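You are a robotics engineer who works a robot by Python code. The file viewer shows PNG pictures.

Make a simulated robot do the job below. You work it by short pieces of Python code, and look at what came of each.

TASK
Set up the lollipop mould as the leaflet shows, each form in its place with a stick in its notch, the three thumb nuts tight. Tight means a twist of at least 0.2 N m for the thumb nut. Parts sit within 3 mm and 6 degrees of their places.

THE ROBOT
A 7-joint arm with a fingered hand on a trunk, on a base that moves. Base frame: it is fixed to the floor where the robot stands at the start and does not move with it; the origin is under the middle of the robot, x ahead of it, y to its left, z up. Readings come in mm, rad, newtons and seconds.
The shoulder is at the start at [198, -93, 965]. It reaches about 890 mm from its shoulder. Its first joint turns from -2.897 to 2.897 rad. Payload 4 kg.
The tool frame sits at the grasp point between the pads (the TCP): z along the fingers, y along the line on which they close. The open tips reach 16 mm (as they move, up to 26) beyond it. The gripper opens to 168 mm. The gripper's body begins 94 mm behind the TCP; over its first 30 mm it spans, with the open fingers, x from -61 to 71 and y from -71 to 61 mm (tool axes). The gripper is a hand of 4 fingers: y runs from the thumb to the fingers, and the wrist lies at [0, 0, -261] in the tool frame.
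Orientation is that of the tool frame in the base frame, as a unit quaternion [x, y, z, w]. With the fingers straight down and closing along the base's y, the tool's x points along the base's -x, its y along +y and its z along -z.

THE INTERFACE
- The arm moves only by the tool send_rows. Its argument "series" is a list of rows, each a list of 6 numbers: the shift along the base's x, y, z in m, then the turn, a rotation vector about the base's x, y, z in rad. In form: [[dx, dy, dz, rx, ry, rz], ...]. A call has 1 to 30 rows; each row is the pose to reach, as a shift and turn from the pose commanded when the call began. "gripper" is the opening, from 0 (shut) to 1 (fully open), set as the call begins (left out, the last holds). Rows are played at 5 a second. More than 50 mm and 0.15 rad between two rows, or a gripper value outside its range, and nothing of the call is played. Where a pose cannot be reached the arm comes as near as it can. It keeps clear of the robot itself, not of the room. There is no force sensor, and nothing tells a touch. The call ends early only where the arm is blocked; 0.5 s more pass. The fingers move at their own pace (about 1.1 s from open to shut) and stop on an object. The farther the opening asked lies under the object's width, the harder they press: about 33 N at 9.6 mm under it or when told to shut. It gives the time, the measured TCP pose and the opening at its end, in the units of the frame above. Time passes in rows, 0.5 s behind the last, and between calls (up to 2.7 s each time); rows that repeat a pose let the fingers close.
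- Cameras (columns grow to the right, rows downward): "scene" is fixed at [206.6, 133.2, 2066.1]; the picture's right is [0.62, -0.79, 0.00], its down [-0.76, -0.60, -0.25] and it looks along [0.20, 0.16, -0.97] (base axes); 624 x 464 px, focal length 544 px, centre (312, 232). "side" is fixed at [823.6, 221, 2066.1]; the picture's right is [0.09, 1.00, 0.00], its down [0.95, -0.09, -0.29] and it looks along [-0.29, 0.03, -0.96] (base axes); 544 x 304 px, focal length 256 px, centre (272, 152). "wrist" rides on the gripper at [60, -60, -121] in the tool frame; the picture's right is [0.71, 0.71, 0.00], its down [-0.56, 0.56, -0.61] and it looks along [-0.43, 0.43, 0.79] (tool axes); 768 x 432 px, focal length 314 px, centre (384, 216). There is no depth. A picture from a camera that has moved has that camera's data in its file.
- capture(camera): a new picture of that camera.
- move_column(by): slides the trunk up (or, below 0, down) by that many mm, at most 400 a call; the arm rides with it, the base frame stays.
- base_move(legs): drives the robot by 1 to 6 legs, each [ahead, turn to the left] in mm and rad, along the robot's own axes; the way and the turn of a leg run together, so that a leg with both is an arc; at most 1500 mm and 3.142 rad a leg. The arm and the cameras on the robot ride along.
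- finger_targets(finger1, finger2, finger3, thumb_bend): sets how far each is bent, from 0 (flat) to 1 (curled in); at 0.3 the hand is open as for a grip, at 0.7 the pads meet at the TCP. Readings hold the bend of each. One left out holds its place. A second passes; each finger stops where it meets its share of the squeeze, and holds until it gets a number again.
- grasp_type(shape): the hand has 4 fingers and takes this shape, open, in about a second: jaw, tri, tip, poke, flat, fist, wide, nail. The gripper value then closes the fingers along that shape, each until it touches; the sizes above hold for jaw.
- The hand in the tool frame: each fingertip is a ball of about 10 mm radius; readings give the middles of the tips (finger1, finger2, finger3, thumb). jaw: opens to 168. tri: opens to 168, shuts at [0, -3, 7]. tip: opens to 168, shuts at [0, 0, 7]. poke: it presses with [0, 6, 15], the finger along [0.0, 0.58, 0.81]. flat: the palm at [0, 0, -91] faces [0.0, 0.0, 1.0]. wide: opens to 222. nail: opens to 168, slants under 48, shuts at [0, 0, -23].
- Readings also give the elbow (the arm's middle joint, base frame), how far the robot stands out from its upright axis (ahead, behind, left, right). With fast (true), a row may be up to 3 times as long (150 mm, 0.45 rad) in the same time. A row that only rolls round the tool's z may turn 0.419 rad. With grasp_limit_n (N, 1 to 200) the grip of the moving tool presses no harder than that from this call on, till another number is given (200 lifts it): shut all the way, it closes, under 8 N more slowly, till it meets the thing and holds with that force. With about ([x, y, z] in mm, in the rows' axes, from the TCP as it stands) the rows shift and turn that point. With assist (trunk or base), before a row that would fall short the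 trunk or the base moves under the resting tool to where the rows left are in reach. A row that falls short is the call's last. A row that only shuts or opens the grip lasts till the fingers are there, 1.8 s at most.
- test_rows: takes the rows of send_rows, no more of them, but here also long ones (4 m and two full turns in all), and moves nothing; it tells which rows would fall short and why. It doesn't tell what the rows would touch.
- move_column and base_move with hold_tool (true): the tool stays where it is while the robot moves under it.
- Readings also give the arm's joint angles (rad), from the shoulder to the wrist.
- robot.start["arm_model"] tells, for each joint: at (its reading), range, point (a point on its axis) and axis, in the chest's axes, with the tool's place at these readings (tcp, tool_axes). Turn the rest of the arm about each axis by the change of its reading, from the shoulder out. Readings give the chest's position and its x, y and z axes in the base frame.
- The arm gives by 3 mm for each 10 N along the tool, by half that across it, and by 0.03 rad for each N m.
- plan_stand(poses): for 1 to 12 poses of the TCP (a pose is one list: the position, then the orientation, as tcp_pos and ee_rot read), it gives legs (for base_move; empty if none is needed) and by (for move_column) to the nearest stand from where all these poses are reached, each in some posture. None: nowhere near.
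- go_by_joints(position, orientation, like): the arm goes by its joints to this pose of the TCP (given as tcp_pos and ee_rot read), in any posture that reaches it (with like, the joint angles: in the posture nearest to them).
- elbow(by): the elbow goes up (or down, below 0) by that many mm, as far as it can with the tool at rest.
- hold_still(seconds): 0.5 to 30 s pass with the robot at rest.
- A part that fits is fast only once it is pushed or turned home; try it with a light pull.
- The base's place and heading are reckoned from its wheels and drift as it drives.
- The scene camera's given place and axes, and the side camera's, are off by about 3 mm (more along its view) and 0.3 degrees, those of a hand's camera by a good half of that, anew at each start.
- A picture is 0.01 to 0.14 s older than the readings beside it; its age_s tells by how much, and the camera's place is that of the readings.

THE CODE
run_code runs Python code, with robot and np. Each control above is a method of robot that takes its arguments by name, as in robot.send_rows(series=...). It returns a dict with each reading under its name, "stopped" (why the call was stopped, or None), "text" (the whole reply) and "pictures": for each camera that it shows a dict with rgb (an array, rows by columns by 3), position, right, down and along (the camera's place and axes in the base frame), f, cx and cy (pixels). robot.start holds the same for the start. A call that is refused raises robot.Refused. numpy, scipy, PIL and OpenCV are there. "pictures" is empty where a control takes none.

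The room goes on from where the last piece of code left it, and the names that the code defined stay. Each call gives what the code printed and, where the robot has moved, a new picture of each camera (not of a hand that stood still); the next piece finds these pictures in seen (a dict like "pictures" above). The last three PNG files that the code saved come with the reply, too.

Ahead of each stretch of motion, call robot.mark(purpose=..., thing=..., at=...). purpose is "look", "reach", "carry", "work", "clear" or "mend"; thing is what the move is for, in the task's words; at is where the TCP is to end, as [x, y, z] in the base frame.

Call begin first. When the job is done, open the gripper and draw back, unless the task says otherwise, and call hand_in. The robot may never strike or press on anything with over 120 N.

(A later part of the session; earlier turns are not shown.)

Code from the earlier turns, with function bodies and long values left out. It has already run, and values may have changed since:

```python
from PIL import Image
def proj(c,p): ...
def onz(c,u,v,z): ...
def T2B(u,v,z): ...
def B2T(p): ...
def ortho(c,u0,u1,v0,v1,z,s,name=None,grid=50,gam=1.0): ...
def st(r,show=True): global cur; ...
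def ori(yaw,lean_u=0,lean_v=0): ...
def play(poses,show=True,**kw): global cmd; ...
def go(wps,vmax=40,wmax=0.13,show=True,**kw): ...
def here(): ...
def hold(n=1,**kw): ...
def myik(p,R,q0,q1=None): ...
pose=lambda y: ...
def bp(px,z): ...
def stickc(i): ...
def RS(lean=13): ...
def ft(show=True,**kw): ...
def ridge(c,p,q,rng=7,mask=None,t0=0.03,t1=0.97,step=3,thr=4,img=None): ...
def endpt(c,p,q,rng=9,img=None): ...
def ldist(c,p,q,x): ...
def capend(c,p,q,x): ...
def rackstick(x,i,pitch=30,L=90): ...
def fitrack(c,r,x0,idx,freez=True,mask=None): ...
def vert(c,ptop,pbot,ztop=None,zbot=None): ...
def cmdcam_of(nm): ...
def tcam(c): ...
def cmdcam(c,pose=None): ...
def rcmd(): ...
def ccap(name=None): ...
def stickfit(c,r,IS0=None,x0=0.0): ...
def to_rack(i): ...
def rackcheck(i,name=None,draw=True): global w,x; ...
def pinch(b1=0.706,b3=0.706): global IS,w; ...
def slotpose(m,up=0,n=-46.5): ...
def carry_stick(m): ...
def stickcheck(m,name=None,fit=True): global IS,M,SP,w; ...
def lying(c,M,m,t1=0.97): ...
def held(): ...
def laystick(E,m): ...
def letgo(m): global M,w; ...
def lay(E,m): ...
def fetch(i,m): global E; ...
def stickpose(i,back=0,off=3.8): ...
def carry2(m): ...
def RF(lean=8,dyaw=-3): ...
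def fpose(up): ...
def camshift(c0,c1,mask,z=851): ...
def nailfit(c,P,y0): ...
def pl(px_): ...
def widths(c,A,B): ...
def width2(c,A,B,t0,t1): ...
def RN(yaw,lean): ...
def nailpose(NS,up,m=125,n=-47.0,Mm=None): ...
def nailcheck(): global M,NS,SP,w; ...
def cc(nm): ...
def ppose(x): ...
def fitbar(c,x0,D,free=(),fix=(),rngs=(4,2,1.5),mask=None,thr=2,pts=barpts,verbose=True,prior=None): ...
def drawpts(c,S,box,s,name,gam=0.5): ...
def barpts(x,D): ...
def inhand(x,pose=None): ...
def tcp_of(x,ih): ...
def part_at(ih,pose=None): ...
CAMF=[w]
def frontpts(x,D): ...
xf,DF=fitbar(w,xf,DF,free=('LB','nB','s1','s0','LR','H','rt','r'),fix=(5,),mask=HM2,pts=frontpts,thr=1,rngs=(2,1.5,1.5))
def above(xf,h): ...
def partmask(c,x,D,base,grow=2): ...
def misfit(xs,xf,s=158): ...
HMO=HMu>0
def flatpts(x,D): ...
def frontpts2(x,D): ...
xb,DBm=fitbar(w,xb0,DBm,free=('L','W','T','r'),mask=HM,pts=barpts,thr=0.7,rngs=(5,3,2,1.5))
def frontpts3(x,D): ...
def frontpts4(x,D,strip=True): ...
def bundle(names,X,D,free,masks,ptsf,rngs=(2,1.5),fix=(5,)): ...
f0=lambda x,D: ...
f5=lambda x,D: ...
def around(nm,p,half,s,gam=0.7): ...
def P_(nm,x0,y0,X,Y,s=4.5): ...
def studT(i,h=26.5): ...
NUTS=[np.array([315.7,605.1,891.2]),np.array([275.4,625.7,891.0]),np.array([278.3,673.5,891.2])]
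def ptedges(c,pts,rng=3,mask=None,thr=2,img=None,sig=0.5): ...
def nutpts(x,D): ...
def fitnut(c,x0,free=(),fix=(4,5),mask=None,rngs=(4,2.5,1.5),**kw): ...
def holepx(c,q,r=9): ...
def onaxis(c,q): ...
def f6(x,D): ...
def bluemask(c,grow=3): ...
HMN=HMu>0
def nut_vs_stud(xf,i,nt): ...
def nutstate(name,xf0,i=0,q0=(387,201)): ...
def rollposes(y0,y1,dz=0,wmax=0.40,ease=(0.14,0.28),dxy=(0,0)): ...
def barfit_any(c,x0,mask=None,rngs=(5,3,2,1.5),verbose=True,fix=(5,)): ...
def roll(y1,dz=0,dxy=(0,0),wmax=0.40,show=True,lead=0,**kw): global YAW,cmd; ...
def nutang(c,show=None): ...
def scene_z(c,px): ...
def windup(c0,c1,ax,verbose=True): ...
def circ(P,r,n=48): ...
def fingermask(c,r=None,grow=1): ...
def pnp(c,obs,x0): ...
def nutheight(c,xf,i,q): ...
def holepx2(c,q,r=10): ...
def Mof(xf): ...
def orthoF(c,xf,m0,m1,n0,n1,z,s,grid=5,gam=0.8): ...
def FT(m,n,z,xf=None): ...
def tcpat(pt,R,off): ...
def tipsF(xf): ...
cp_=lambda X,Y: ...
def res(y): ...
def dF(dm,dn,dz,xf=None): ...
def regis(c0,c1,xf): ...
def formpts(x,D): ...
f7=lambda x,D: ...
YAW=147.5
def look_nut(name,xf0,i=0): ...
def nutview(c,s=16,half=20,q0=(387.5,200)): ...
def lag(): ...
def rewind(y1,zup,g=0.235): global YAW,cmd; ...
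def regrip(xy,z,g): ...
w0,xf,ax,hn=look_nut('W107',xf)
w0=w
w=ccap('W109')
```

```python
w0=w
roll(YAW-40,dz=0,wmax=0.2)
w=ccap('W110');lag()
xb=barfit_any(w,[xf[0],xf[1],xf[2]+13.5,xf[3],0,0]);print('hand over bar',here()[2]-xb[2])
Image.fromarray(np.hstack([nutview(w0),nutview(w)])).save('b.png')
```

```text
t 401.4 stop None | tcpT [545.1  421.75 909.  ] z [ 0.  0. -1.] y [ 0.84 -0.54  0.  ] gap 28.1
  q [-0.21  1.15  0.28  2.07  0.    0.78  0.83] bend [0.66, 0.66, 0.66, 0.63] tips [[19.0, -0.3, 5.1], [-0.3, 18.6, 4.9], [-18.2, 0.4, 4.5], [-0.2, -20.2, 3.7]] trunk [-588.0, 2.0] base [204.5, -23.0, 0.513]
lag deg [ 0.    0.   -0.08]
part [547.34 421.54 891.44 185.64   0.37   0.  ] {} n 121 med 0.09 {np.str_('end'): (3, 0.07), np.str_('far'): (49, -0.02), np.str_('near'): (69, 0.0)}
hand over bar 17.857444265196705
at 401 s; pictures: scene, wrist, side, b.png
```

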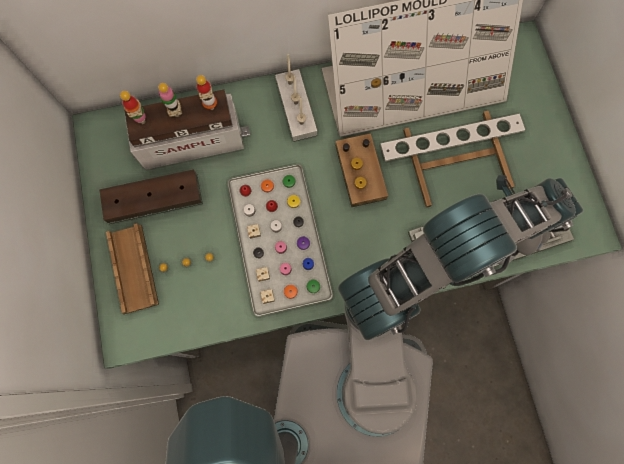

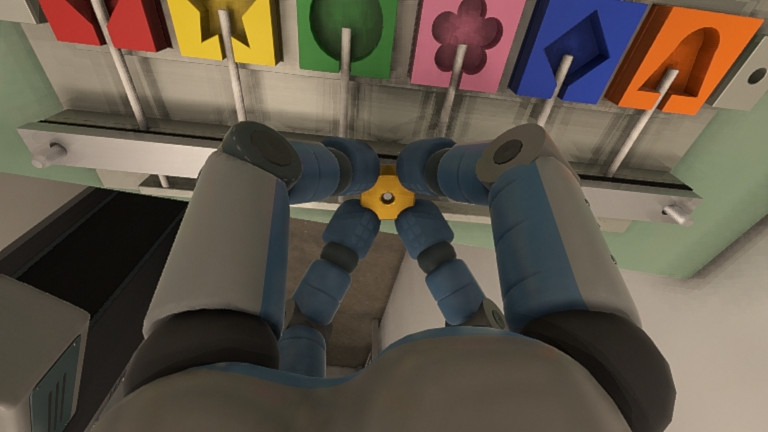

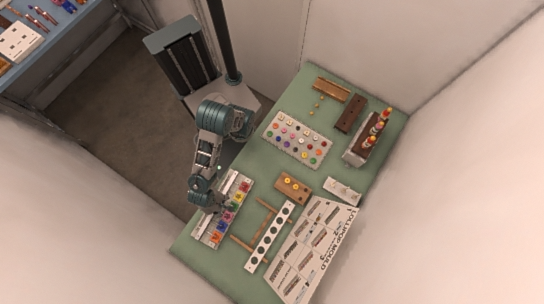

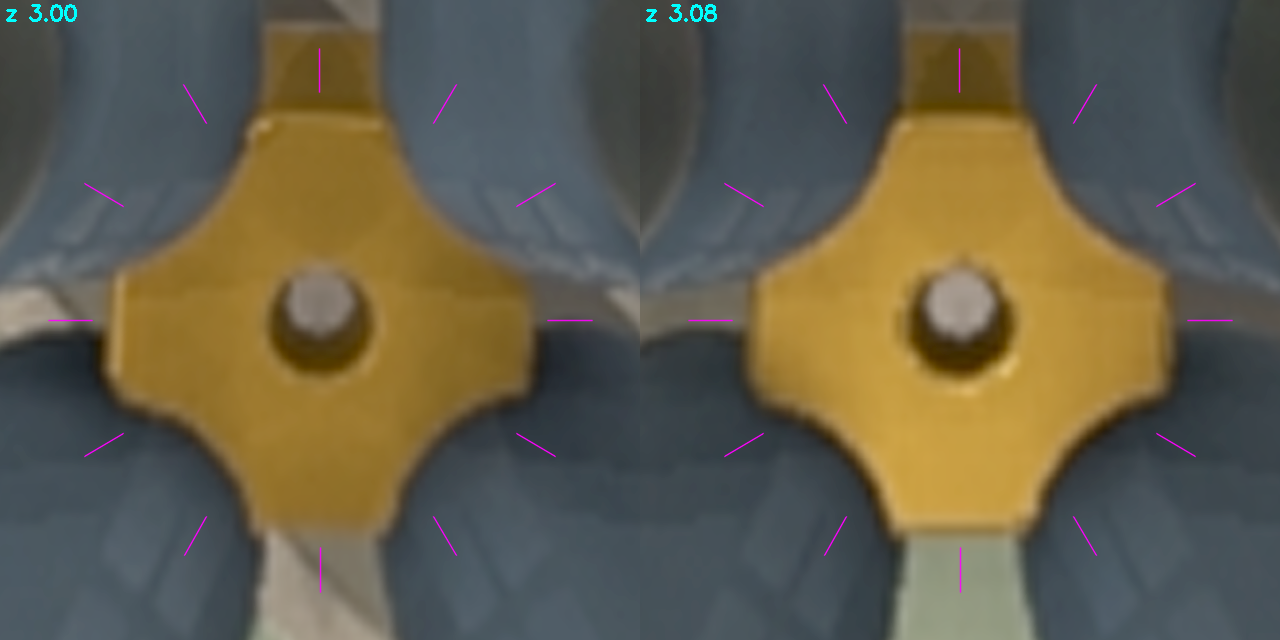

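```python
w0=w
roll(YAW-45,dz=-0.1,wmax=0.2)
w=ccap('W111');lag()
Image.fromarray(np.hstack([nutview(w0),nutview(w)])).save('b.png')
```

```text
t 402.9 stop None | tcpT [544.95 421.62 909.  ] z [ 0. -0. -1.] y [ 0.21 -0.98  0.  ] gap 27.7
  q [-0.25  1.19  0.3   2.05  0.    0.8   1.61] bend [0.66, 0.66, 0.66, 0.64] tips [[19.0, -0.3, 5.1], [-0.3, 18.6, 4.9], [-18.2, 0.4, 4.5], [0.4, -19.6, 5.0]] trunk [-588.0, 2.0] base [204.5, -23.0, 0.513]
lag deg [-0.11  0.03 -0.23]
at 403 s; pictures: scene, wrist, side, b.png
```

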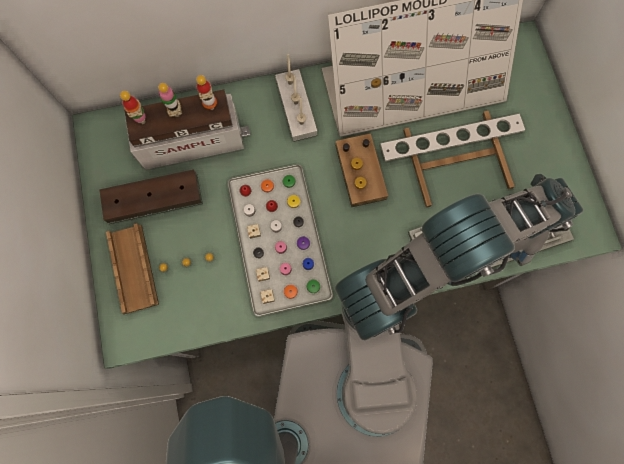

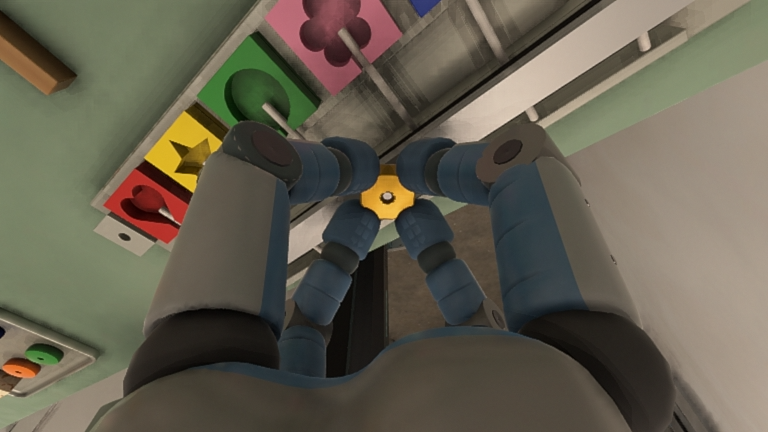

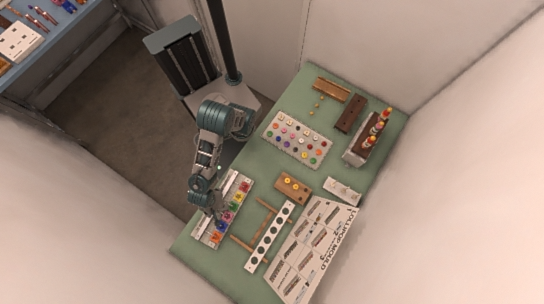

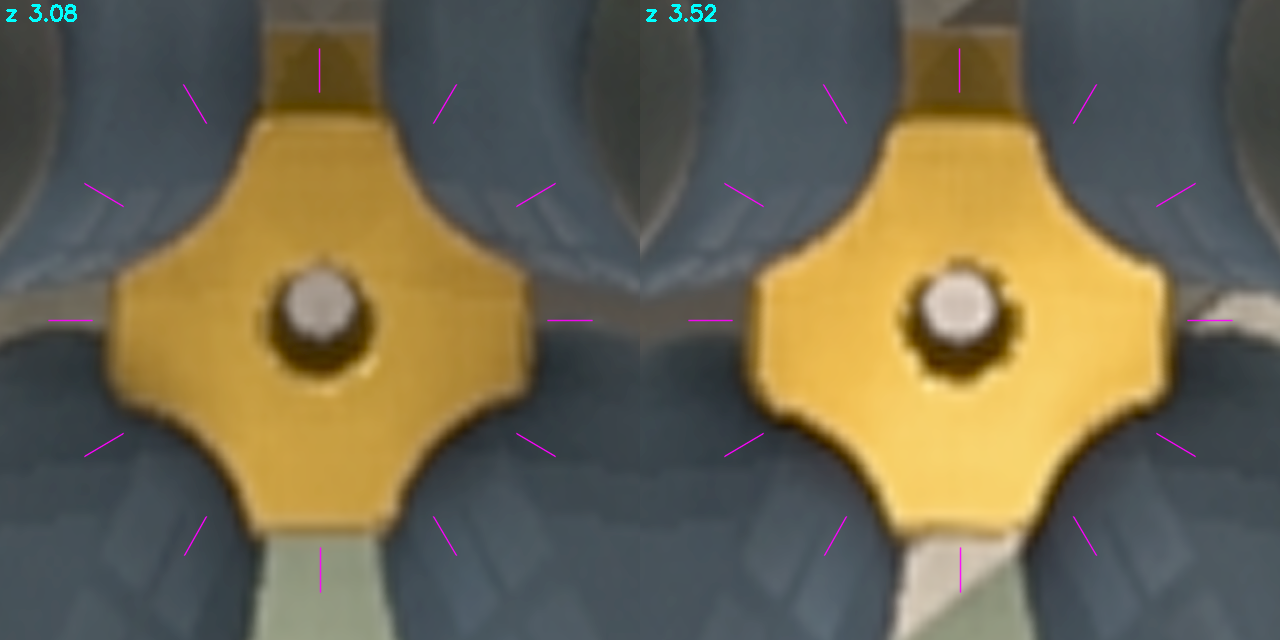

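```python
w0=w
roll(YAW-75,dz=-0.2,wmax=0.2)
w=ccap('W112');lag()
Image.fromarray(np.hstack([nutview(w0),nutview(w)])).save('b.png')
windup(cc('W101'),w,[545,421,908]);
```

```text
t 404.8 stop None | tcpT [543.58 422.17 908.2 ] z [ 0.  0. -1.] y [-0.89 -0.46  0.  ] gap 27.5
  q [-0.3   1.26  0.32  2.01 -0.    0.81  2.91] bend [0.66, 0.66, 0.66, 0.64] tips [[19.0, -0.3, 5.1], [-0.3, 18.6, 4.9], [-18.2, 0.4, 4.5], [0.4, -19.6, 5.0]] trunk [-588.0, 2.0] base [204.5, -23.0, 0.513]
lag deg [ 0.    0.   -0.14]
shift [ 0.36 -0.45  1.87] turn [ 0.04 -0.19  0.08] n 123 med 0.09
at 405 s; pictures: scene, wrist, side, b.png
```

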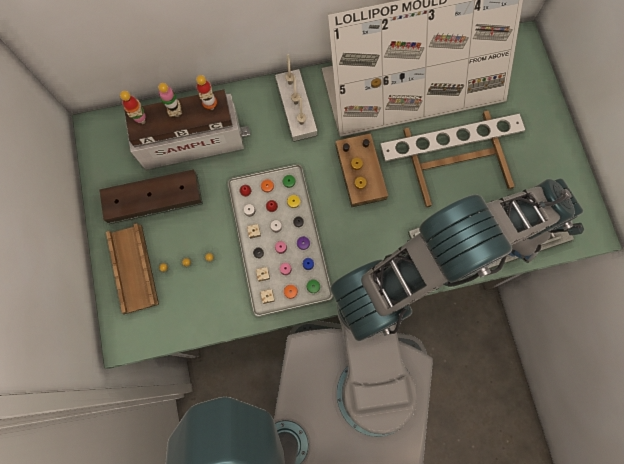

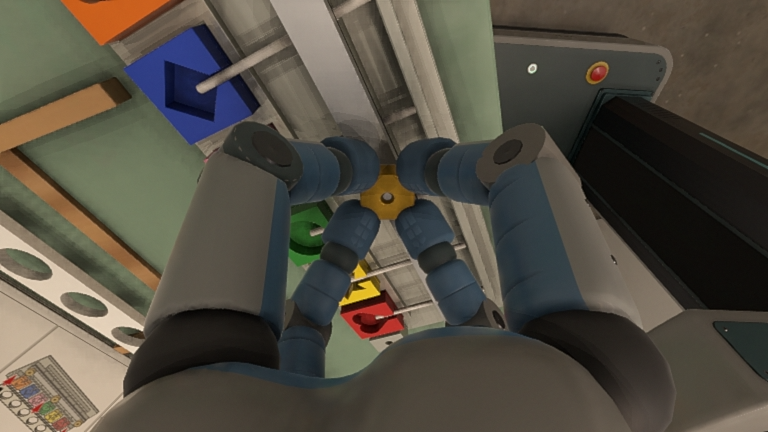

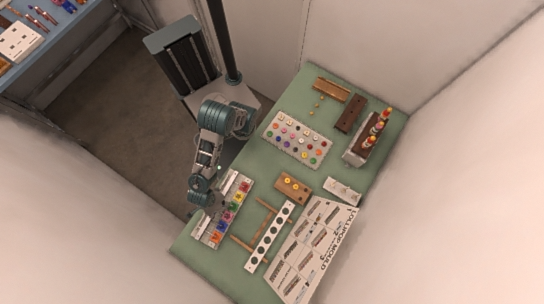

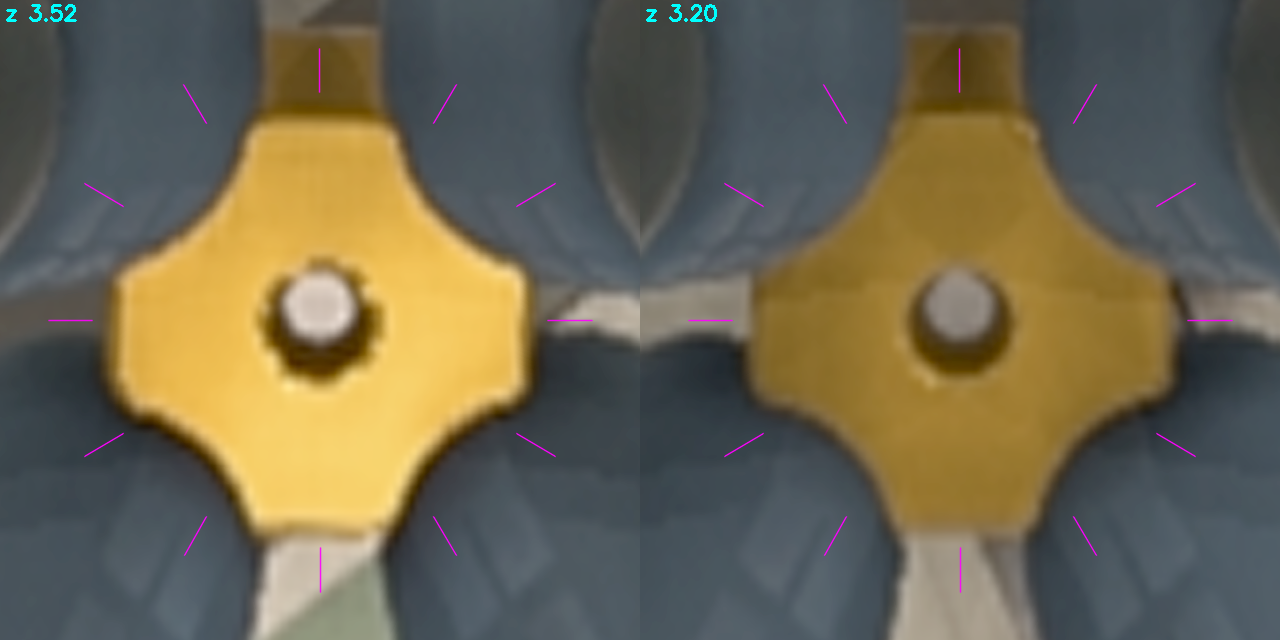

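```python
rewind(147.5,914.0)
w,xf,ax,hn=look_nut('W113',xf)
def barheight(c,xf):
    m=fingermask(c,cur,1);m[150:240,352:420]=True;o,R=ppose(xf)
    x,_=fitbar(c,np.r_[B2T(o+R[:,2]*13.5),xf[3:]],DBm,mask=m,pts=lambda x,D:[s for s in flatpts(x,D) if s[4]!='bot'],thr=1,rngs=(3,2,1.5),fix=(5,),verbose=False);misfit(x,xf)
barheight(w,xf)
c=cc('W102');CAMF[0]=c;m=fingermask(c,cur,1);m[160:240,352:420]=True;x2,_=fitbar(c,xf,DF,mask=m,pts=f7,thr=1,rngs=(4,3,2,1.5),verbose=False);barheight(c,x2)
Image.fromarray(np.vstack([np.hstack([drawpts(k,[],(25,105,125,175),7,None,.7),drawpts(k,[],(615,160,715,230),7,None,.7)]) for k in(c,w)])).save('a.png')
Image.fromarray(nutview(w,q0=(387,191))).save('b.png')
```

```text
t 409.5 stop None | tcpT [544.54 422.58 913.2 ] z [-0.  0. -1.] y [-0.84  0.54  0.01] gap 39.3
  q [ 0.    0.89  0.18  2.2  -0.01  0.77 -2.25] bend [0.61, 0.61, 0.61, 0.61] tips [[28.9, 0.2, 6.0], [0.2, 28.4, 6.9], [-28.6, 0.2, 6.8], [0.1, -29.4, 7.0]] trunk [-588.0, 2.0] base [204.5, -23.0, 0.513]
nut top over rail 28.06, over bar 14.56, miss 0.11
mould [546.1  421.3  878.03   6.16   0.28  -0.15] hand axis off stud, height over bar [-0.8   0.21 22.47]
-158 [ 0.33  0.41 14.03]
0 [ 0.33  0.03 13.32]
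158 [ 0.33 -0.35 12.61]
-158 [ 0.26  0.39 14.14]
0 [ 0.26  0.01 13.43]
158 [ 0.26 -0.37 12.72]
at 409 s; pictures: scene, wrist, side, a.png, b.png
```

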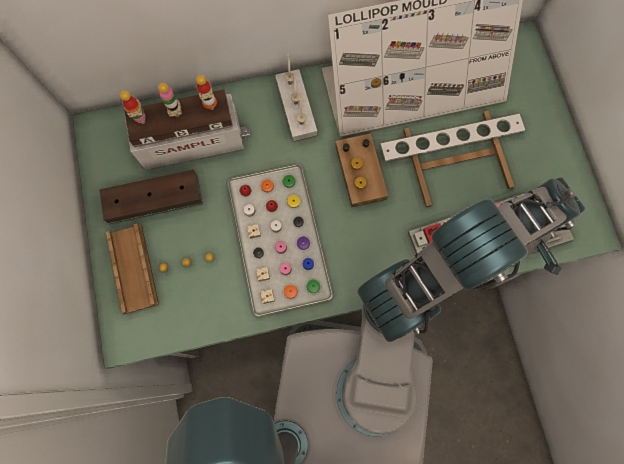

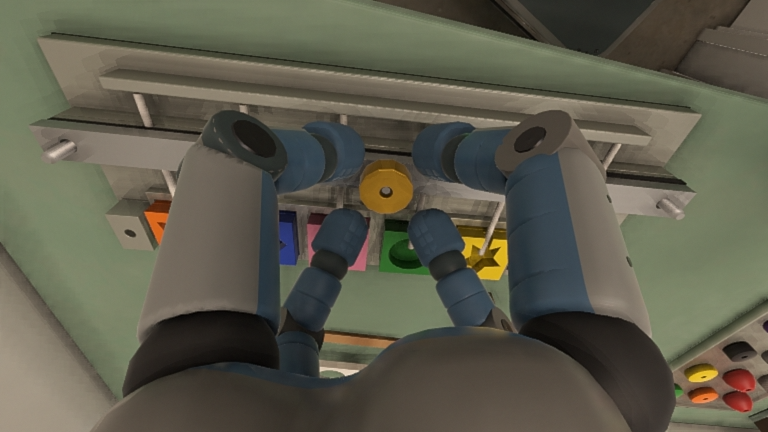

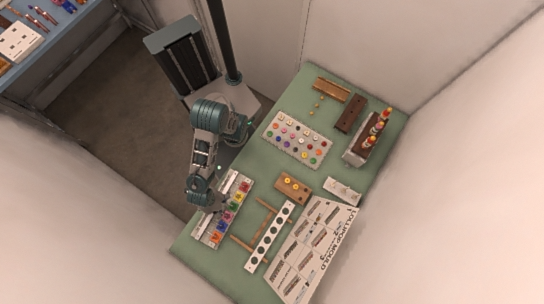

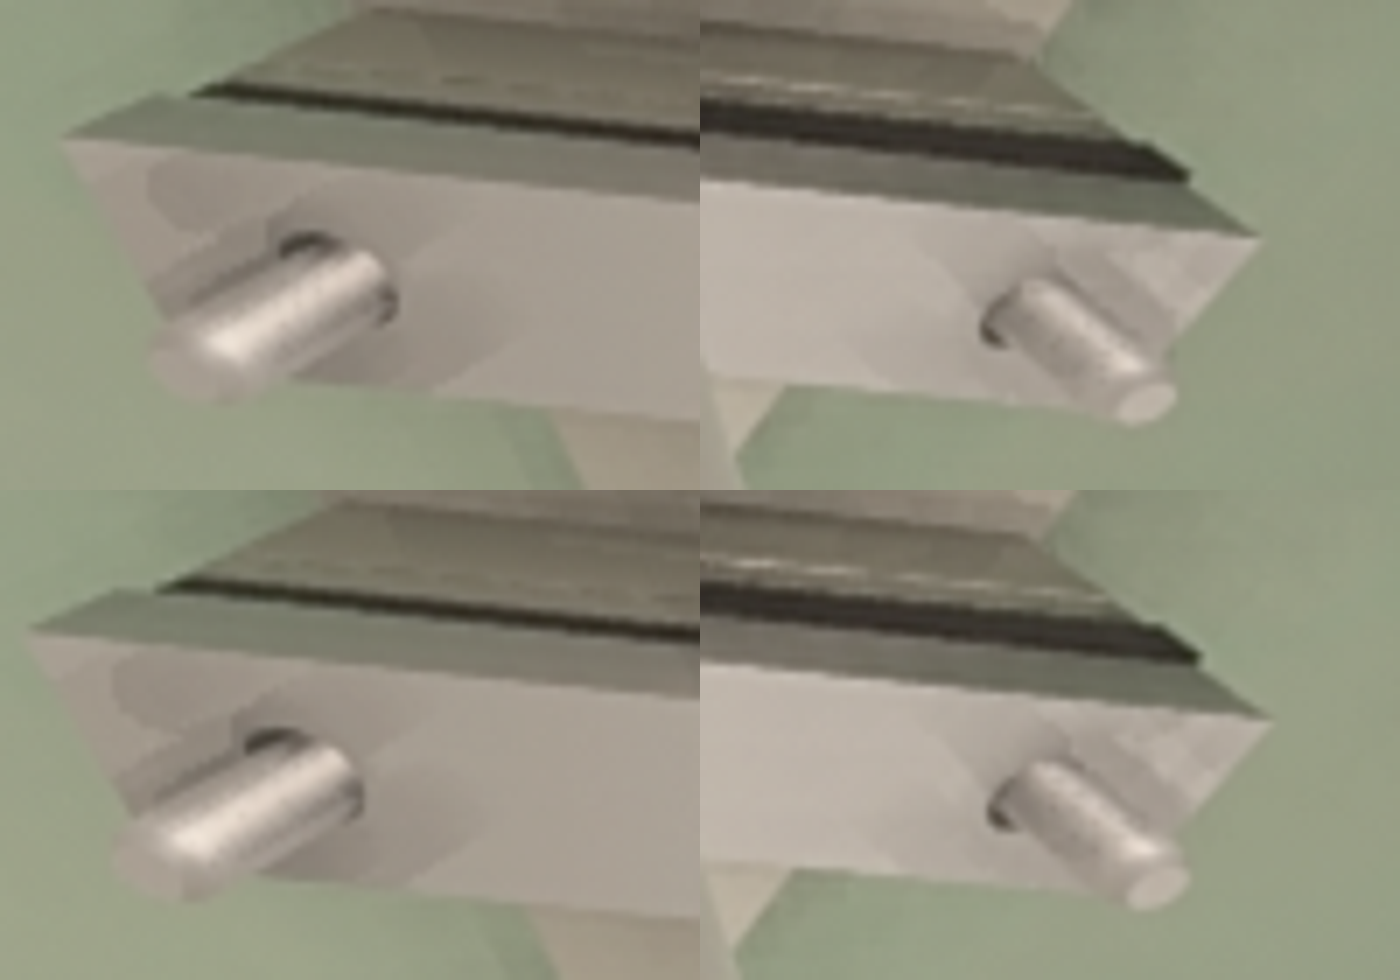

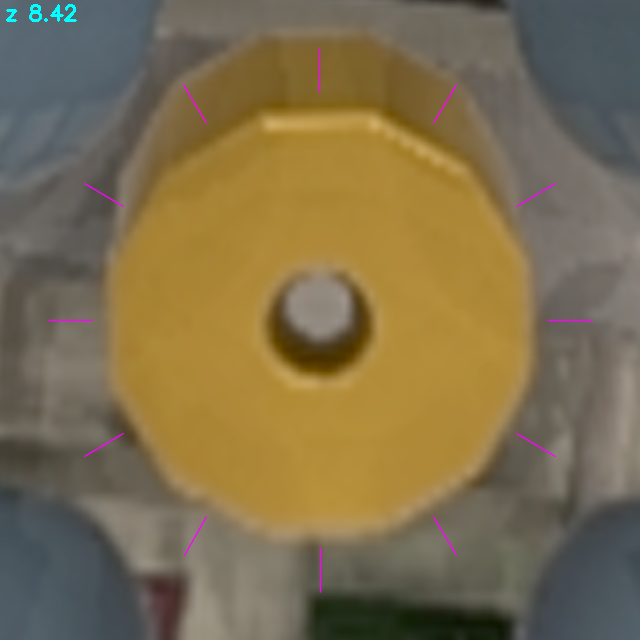

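```python
p=(T2B(544.8,421.3,910.5),ori(157));p2=(T2B(544.8,421.3,909.6),ori(162.5));play([(T2B(544.6,421.3,912.5),ori(151.5)),p,p2],show=False);YAW=162.5
hold(2,gripper=0.125,show=False)
w0,xf,ax,hn=look_nut('W114',xf);lag()
roll(YAW-105,dz=0.2,wmax=0.25)
w=ccap('W115');lag()
Image.fromarray(np.hstack([nutview(w0),nutview(w)])).save('b.png')
```

```text
nut top over rail 27.88, over bar 14.38, miss 0.10
mould [544.66 421.61 878.83   6.05   0.06   0.02] hand axis off stud, height over bar [ 1.    0.03 17.27]
lag deg [ 0.14 -0.08 -0.03]
t 414.1 stop None | tcpT [544.14 421.34 909.7 ] z [ 0. -0. -1.] y [ 0.54  0.84 -0.  ] gap 24.0
  q [-0.11  1.02  0.23  2.13  0.01  0.77 -0.72] bend [0.65, 0.65, 0.66, 0.65] tips [[19.7, 0.1, 6.2], [-0.1, 20.2, 4.5], [-19.1, 0.3, 5.3], [-0.5, -19.8, 6.5]] trunk [-588.0, 2.0] base [204.5, -23.0, 0.513]
lag deg [-0.19  0.14  0.18]
at 414 s; pictures: scene, wrist, side, b.png
```

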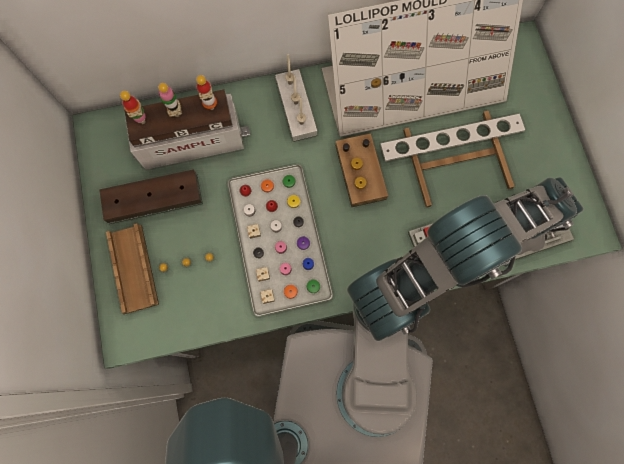

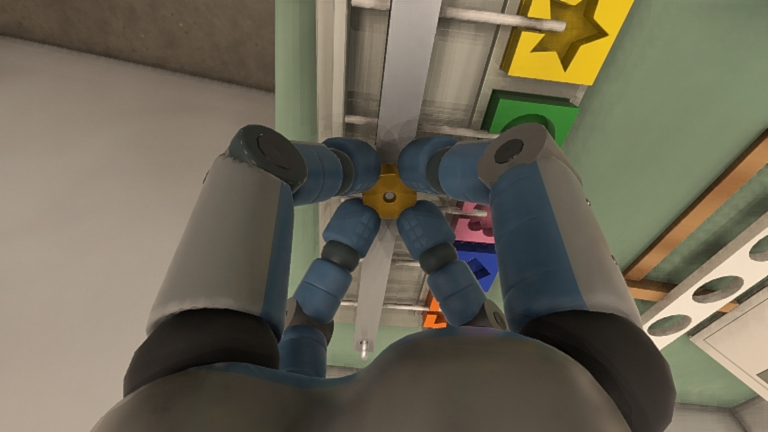

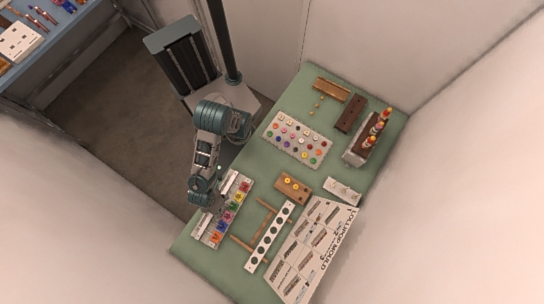

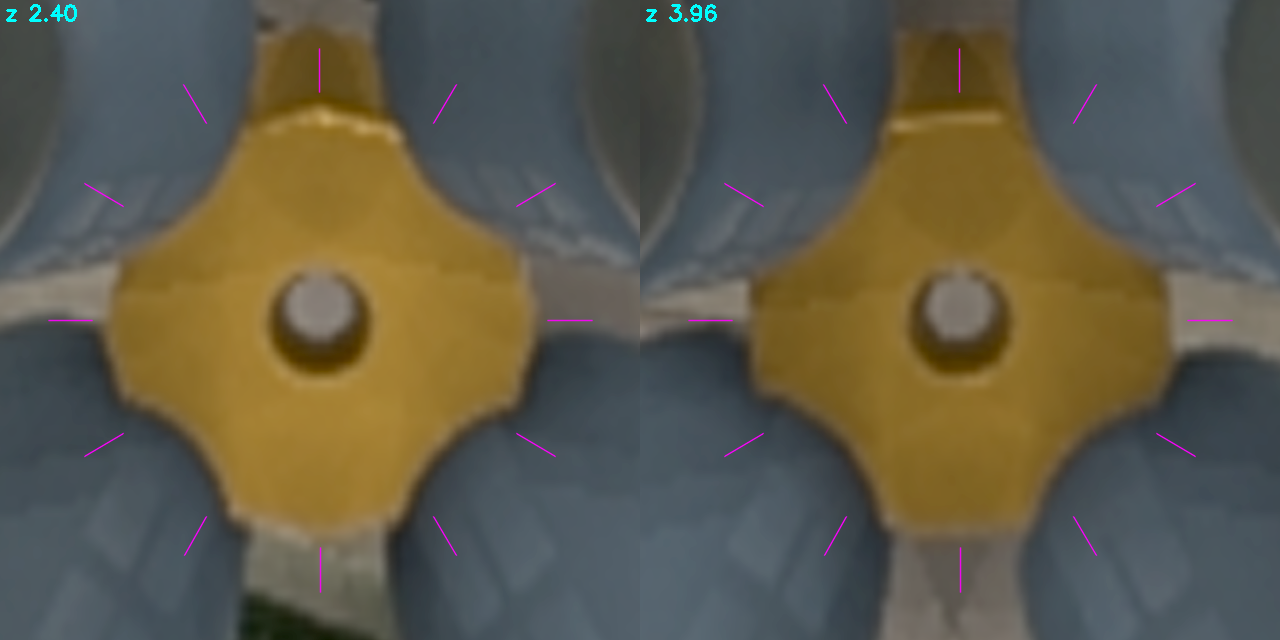

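```python
w0=w
roll(YAW-15,dz=-0.3,wmax=0.12)
w=ccap('W116');lag()
Image.fromarray(np.hstack([nutview(w0),nutview(w)])).save('b.png')
```

```text
t 415.1 stop None | tcpT [543.94 421.43 909.7 ] z [ 0. -0. -1.] y [0.73 0.69 0.  ] gap 24.3
  q [-0.12  1.04  0.24  2.13  0.    0.77 -0.47] bend [0.65, 0.66, 0.66, 0.64] tips [[19.7, 0.1, 6.2], [-0.1, 20.2, 4.5], [-19.1, 0.3, 5.3], [-0.5, -19.8, 6.5]] trunk [-588.0, 2.0] base [204.5, -23.0, 0.513]
lag deg [-0.08 -0.08  0.85]
at 415 s; pictures: scene, wrist, side, b.png
```

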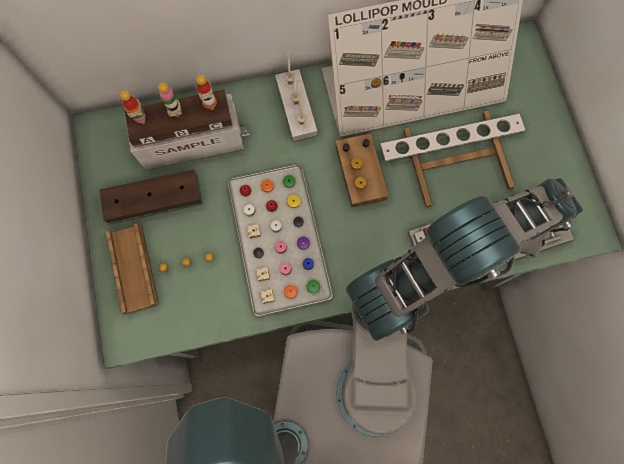

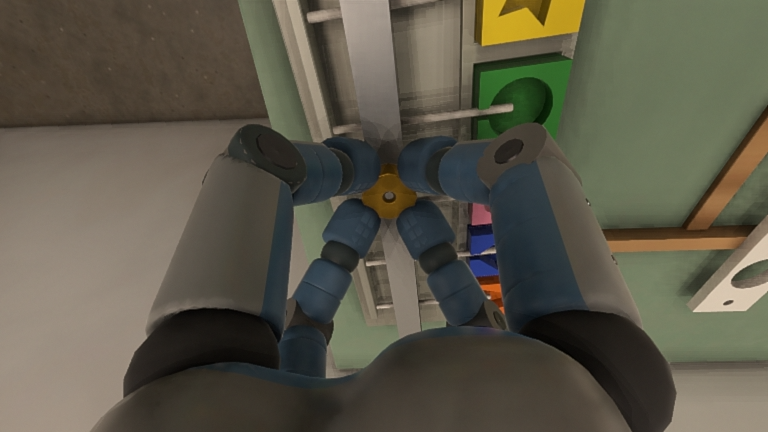

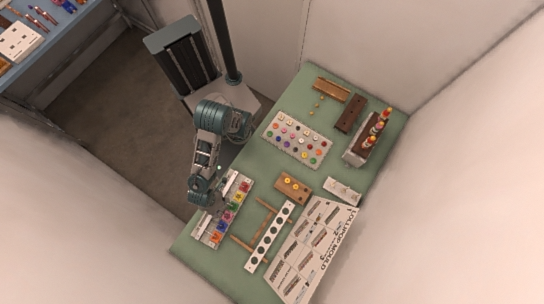

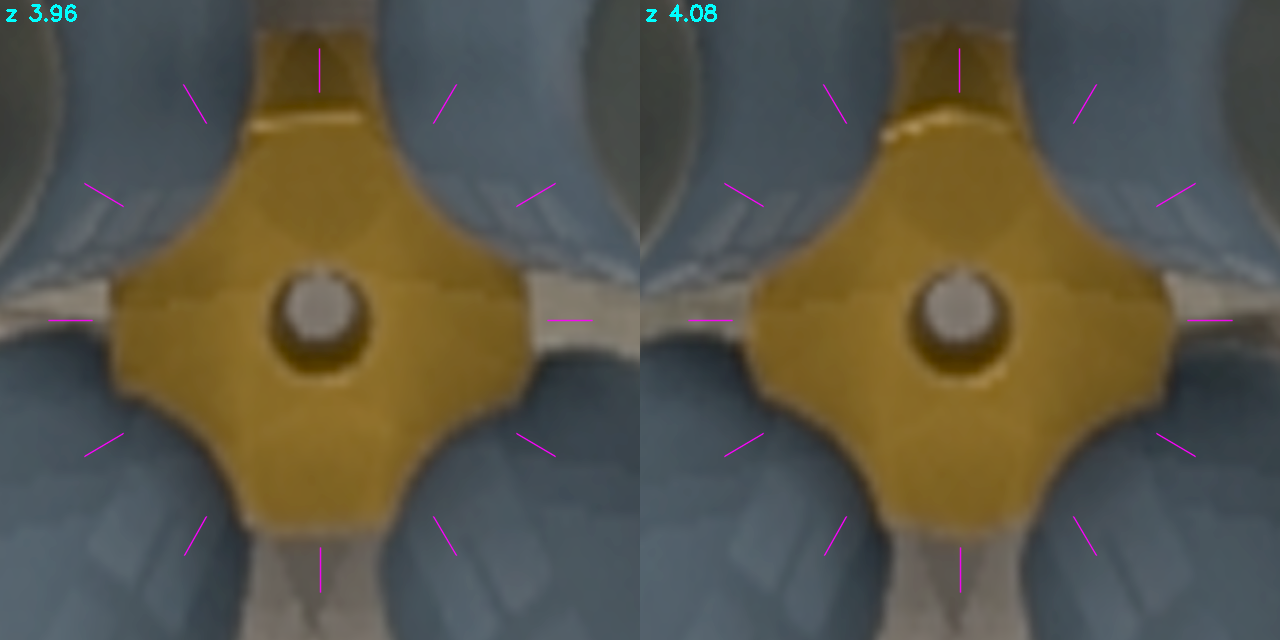

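```python
w0=w
robot.mark(purpose='clear',thing='thumb nut',at=T2B(*(here()+[0,0,30])).tolist())
p=(cmd[0]+[0,0,1.5],cmd[1]);play([p,p],gripper=0.235)
w=ccap('W117');lag()
HMN0=HMN.copy();HMN=HMN|HMO
d=windup(w0,w,[545,421,908]);HMN=HMN0;print('twist N m',-np.radians(d[5])/0.03)
Image.fromarray(np.hstack([nutview(w0),nutview(w,q0=(388,196))])).save('b.png')
```

```text
t 415.9 stop None | tcpT [544.4  421.81 911.2 ] z [ 0.  0. -1.] y [0.73 0.68 0.  ] gap 37.3
  q [-0.12  1.04  0.24  2.13  0.    0.78 -0.47] bend [0.62, 0.62, 0.62, 0.61] tips [[26.9, -0.7, 6.9], [-0.1, 26.9, 6.6], [-26.2, 0.1, 6.1], [0.2, -27.3, 6.0]] trunk [-588.0, 2.0] base [204.5, -23.0, 0.513]
lag deg [ 0.   -0.16  0.28]
shift [ 0.15 -0.07 -0.69] turn [ 0.03 -0.05 -0.73] n 54 med 0.12
twist N m 0.42693244907934386
at 416 s; pictures: scene, wrist, side, b.png
```

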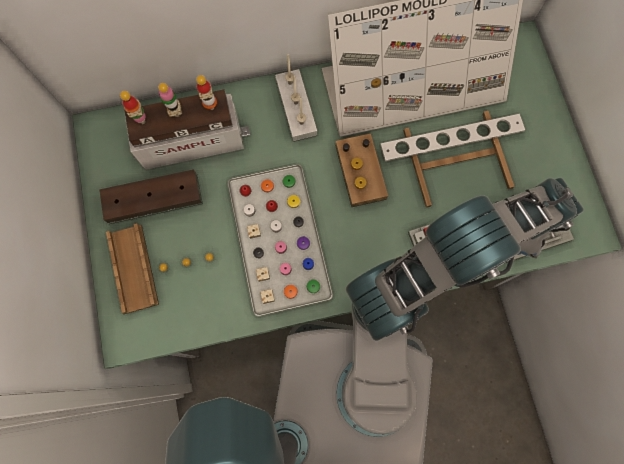

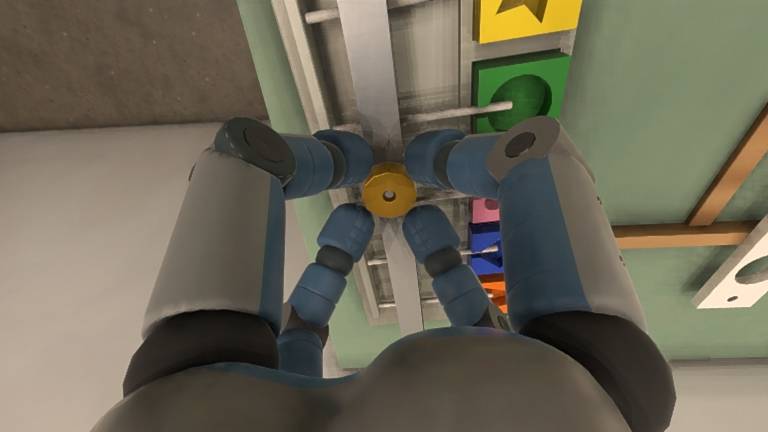

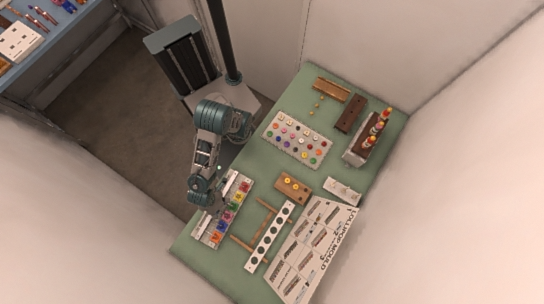

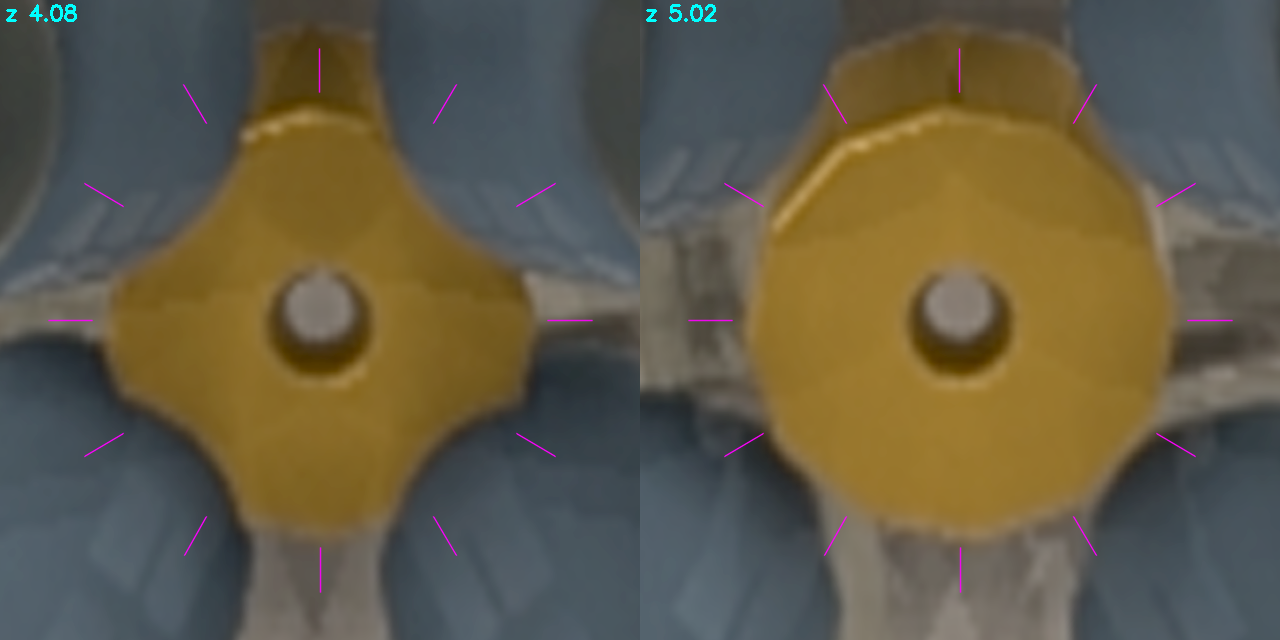

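```python
XF=np.array([545.4,421.3,877.9,6.1,0,0])
c=cc('W91');print([B2T(onz(c,*p,851)).round(0) for p in[(3,52),(75,155),(145,247)]])
c=cc('W116');print([B2T(onz(c,*p,851)).round(0) for p in[(650,363),(760,360),(345,370)]])
for i in(-1,1):
    s=studT(i);print(i,s)
    for q1 in(0.3,0,-0.3,-0.6,-0.9):
        q,e=myik(s+[0,0,6],ori(90),np.array([q1,1,0.2,2.2,0,0.8,-1]),q1);print('  ',q.round(2),round(e,1))
s=studT(-1)
rows=[list(np.r_[(T2B(*(s+[0,0,40]))-cmd[0])/1000,0,0,np.radians(110)]),list(np.r_[(T2B(*(s+[0,0,8]))-cmd[0])/1000,0,0,np.radians(130)])]
rows+=[list(np.r_[(T2B(*(s+[0,0,8]))-cmd[0])/1000,0,0,np.radians(130-a)]) for a in range(30,331,30)]
print(robot.test_rows(series=[[float(x) for x in r] for r in rows])['text'])
```

```text
[array([828., 460., 851.]), array([828., 520., 851.]), array([825., 611., 851.])]
[array([826., 711., 851.]), array([824., 832., 851.]), array([827., 360., 851.])]
-1 [388.29 404.51 904.4 ]
   [-0.04  0.74 -0.17  2.57  0.    0.82 -1.07] 33.7
   [-0.23  1.06 -0.14  2.57  0.    0.76 -1.19] 23.2
   [-0.37  1.24 -0.13  2.57  0.    0.71 -1.24] 7.2
   [-0.6   1.51 -0.02  2.46  0.    0.7  -1.27] 0.0
   [-0.9   1.79  0.14  2.25  0.    0.74 -1.26] 0.0
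1 [702.51 438.09 904.4 ]
   [ 0.3   0.58  0.57  1.6   0.    0.97 -1.25] 0.0
   [ 0.    0.96  0.7   1.39  0.    1.06 -1.33] 0.0
   [-0.3   1.3   0.9   1.03  0.    1.21 -1.37] 0.0
   [-0.57  1.58  1.31  0.26 -0.    1.56 -1.38] 3.0
   [-0.69  1.7   1.32  0.26 -0.    1.53 -1.38] 21.2
every row is in reach
fingertips at the last pose, as now bent (base frame): [[549.0, 38.0, 906.0], [531.0, 72.0, 906.0], [565.0, 89.0, 906.0], [583.0, 56.0, 906.0]]
at 416 s; pictures: scene, wrist, side
```

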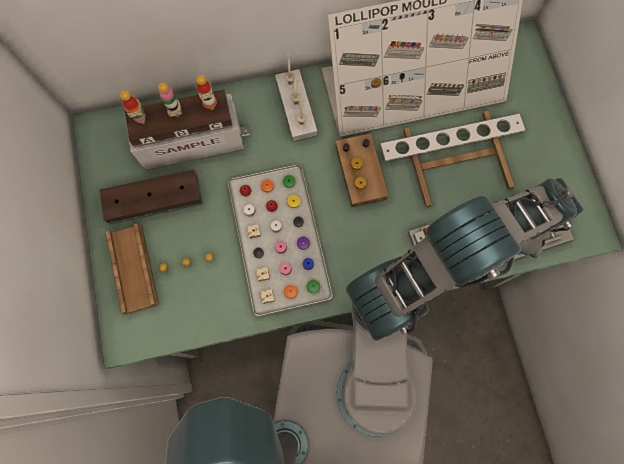

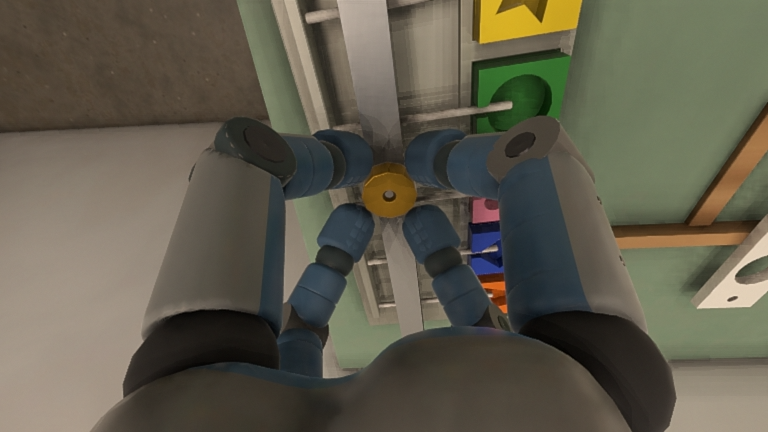

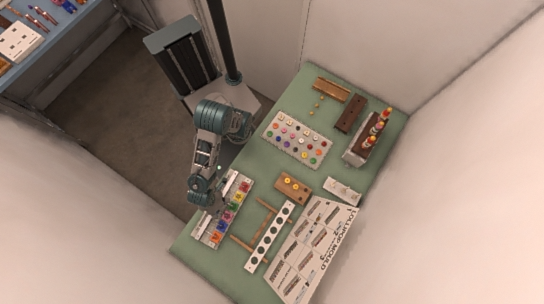

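```python
n=NUTS[1];Rn=ori(135)
robot.mark(purpose='reach',thing='thumb nut',at=T2B(n[0],n[1],893).tolist())
h=here()
go([(h+[0,0,20],cmd[1]),(np.array([505,460,944]),ori(62)),(np.array([305,603,940]),ori(130)),(np.array([n[0]+1.3,n[1]-.8,912]),Rn)],vmax=36,gripper=0.235);YAW=135
w=ccap('W118')
Image.fromarray(w['rgb']).resize((1536,864),Image.LANCZOS).save('a.png')
q=holepx2(w,proj(w,T2B(*n)),12);print(q,[B2T(onz(w,*q,z)) for z in(890,891)])
p=B2T(onz(w,*q,890.5));ortho(w,p[0]-20,p[0]+20,p[1]-20,p[1]+20,890.5,16,'b.png',grid=5,gam=0.7);
```

```text
t 419.6 stop None | tcpT [277.1  626.99 913.7 ] z [ 0.  0. -1.] y [-0.71  0.71 -0.  ] gap 41.5
  q [-0.59  0.6   0.21  2.15  0.    0.77 -1.17] bend [0.61, 0.61, 0.61, 0.6] tips [[30.0, -0.9, 5.7], [0.1, 29.0, 6.6], [-28.7, 0.6, 5.6], [0.4, -29.1, 5.6]] trunk [-588.0, 2.0] base [204.5, -23.0, 0.513]
[388.27 177.01] [array([277.15, 624.41, 890.  ]), array([277.17, 623.81, 891.  ])]
at 420 s; pictures: scene, wrist, side, a.png, b.png
```

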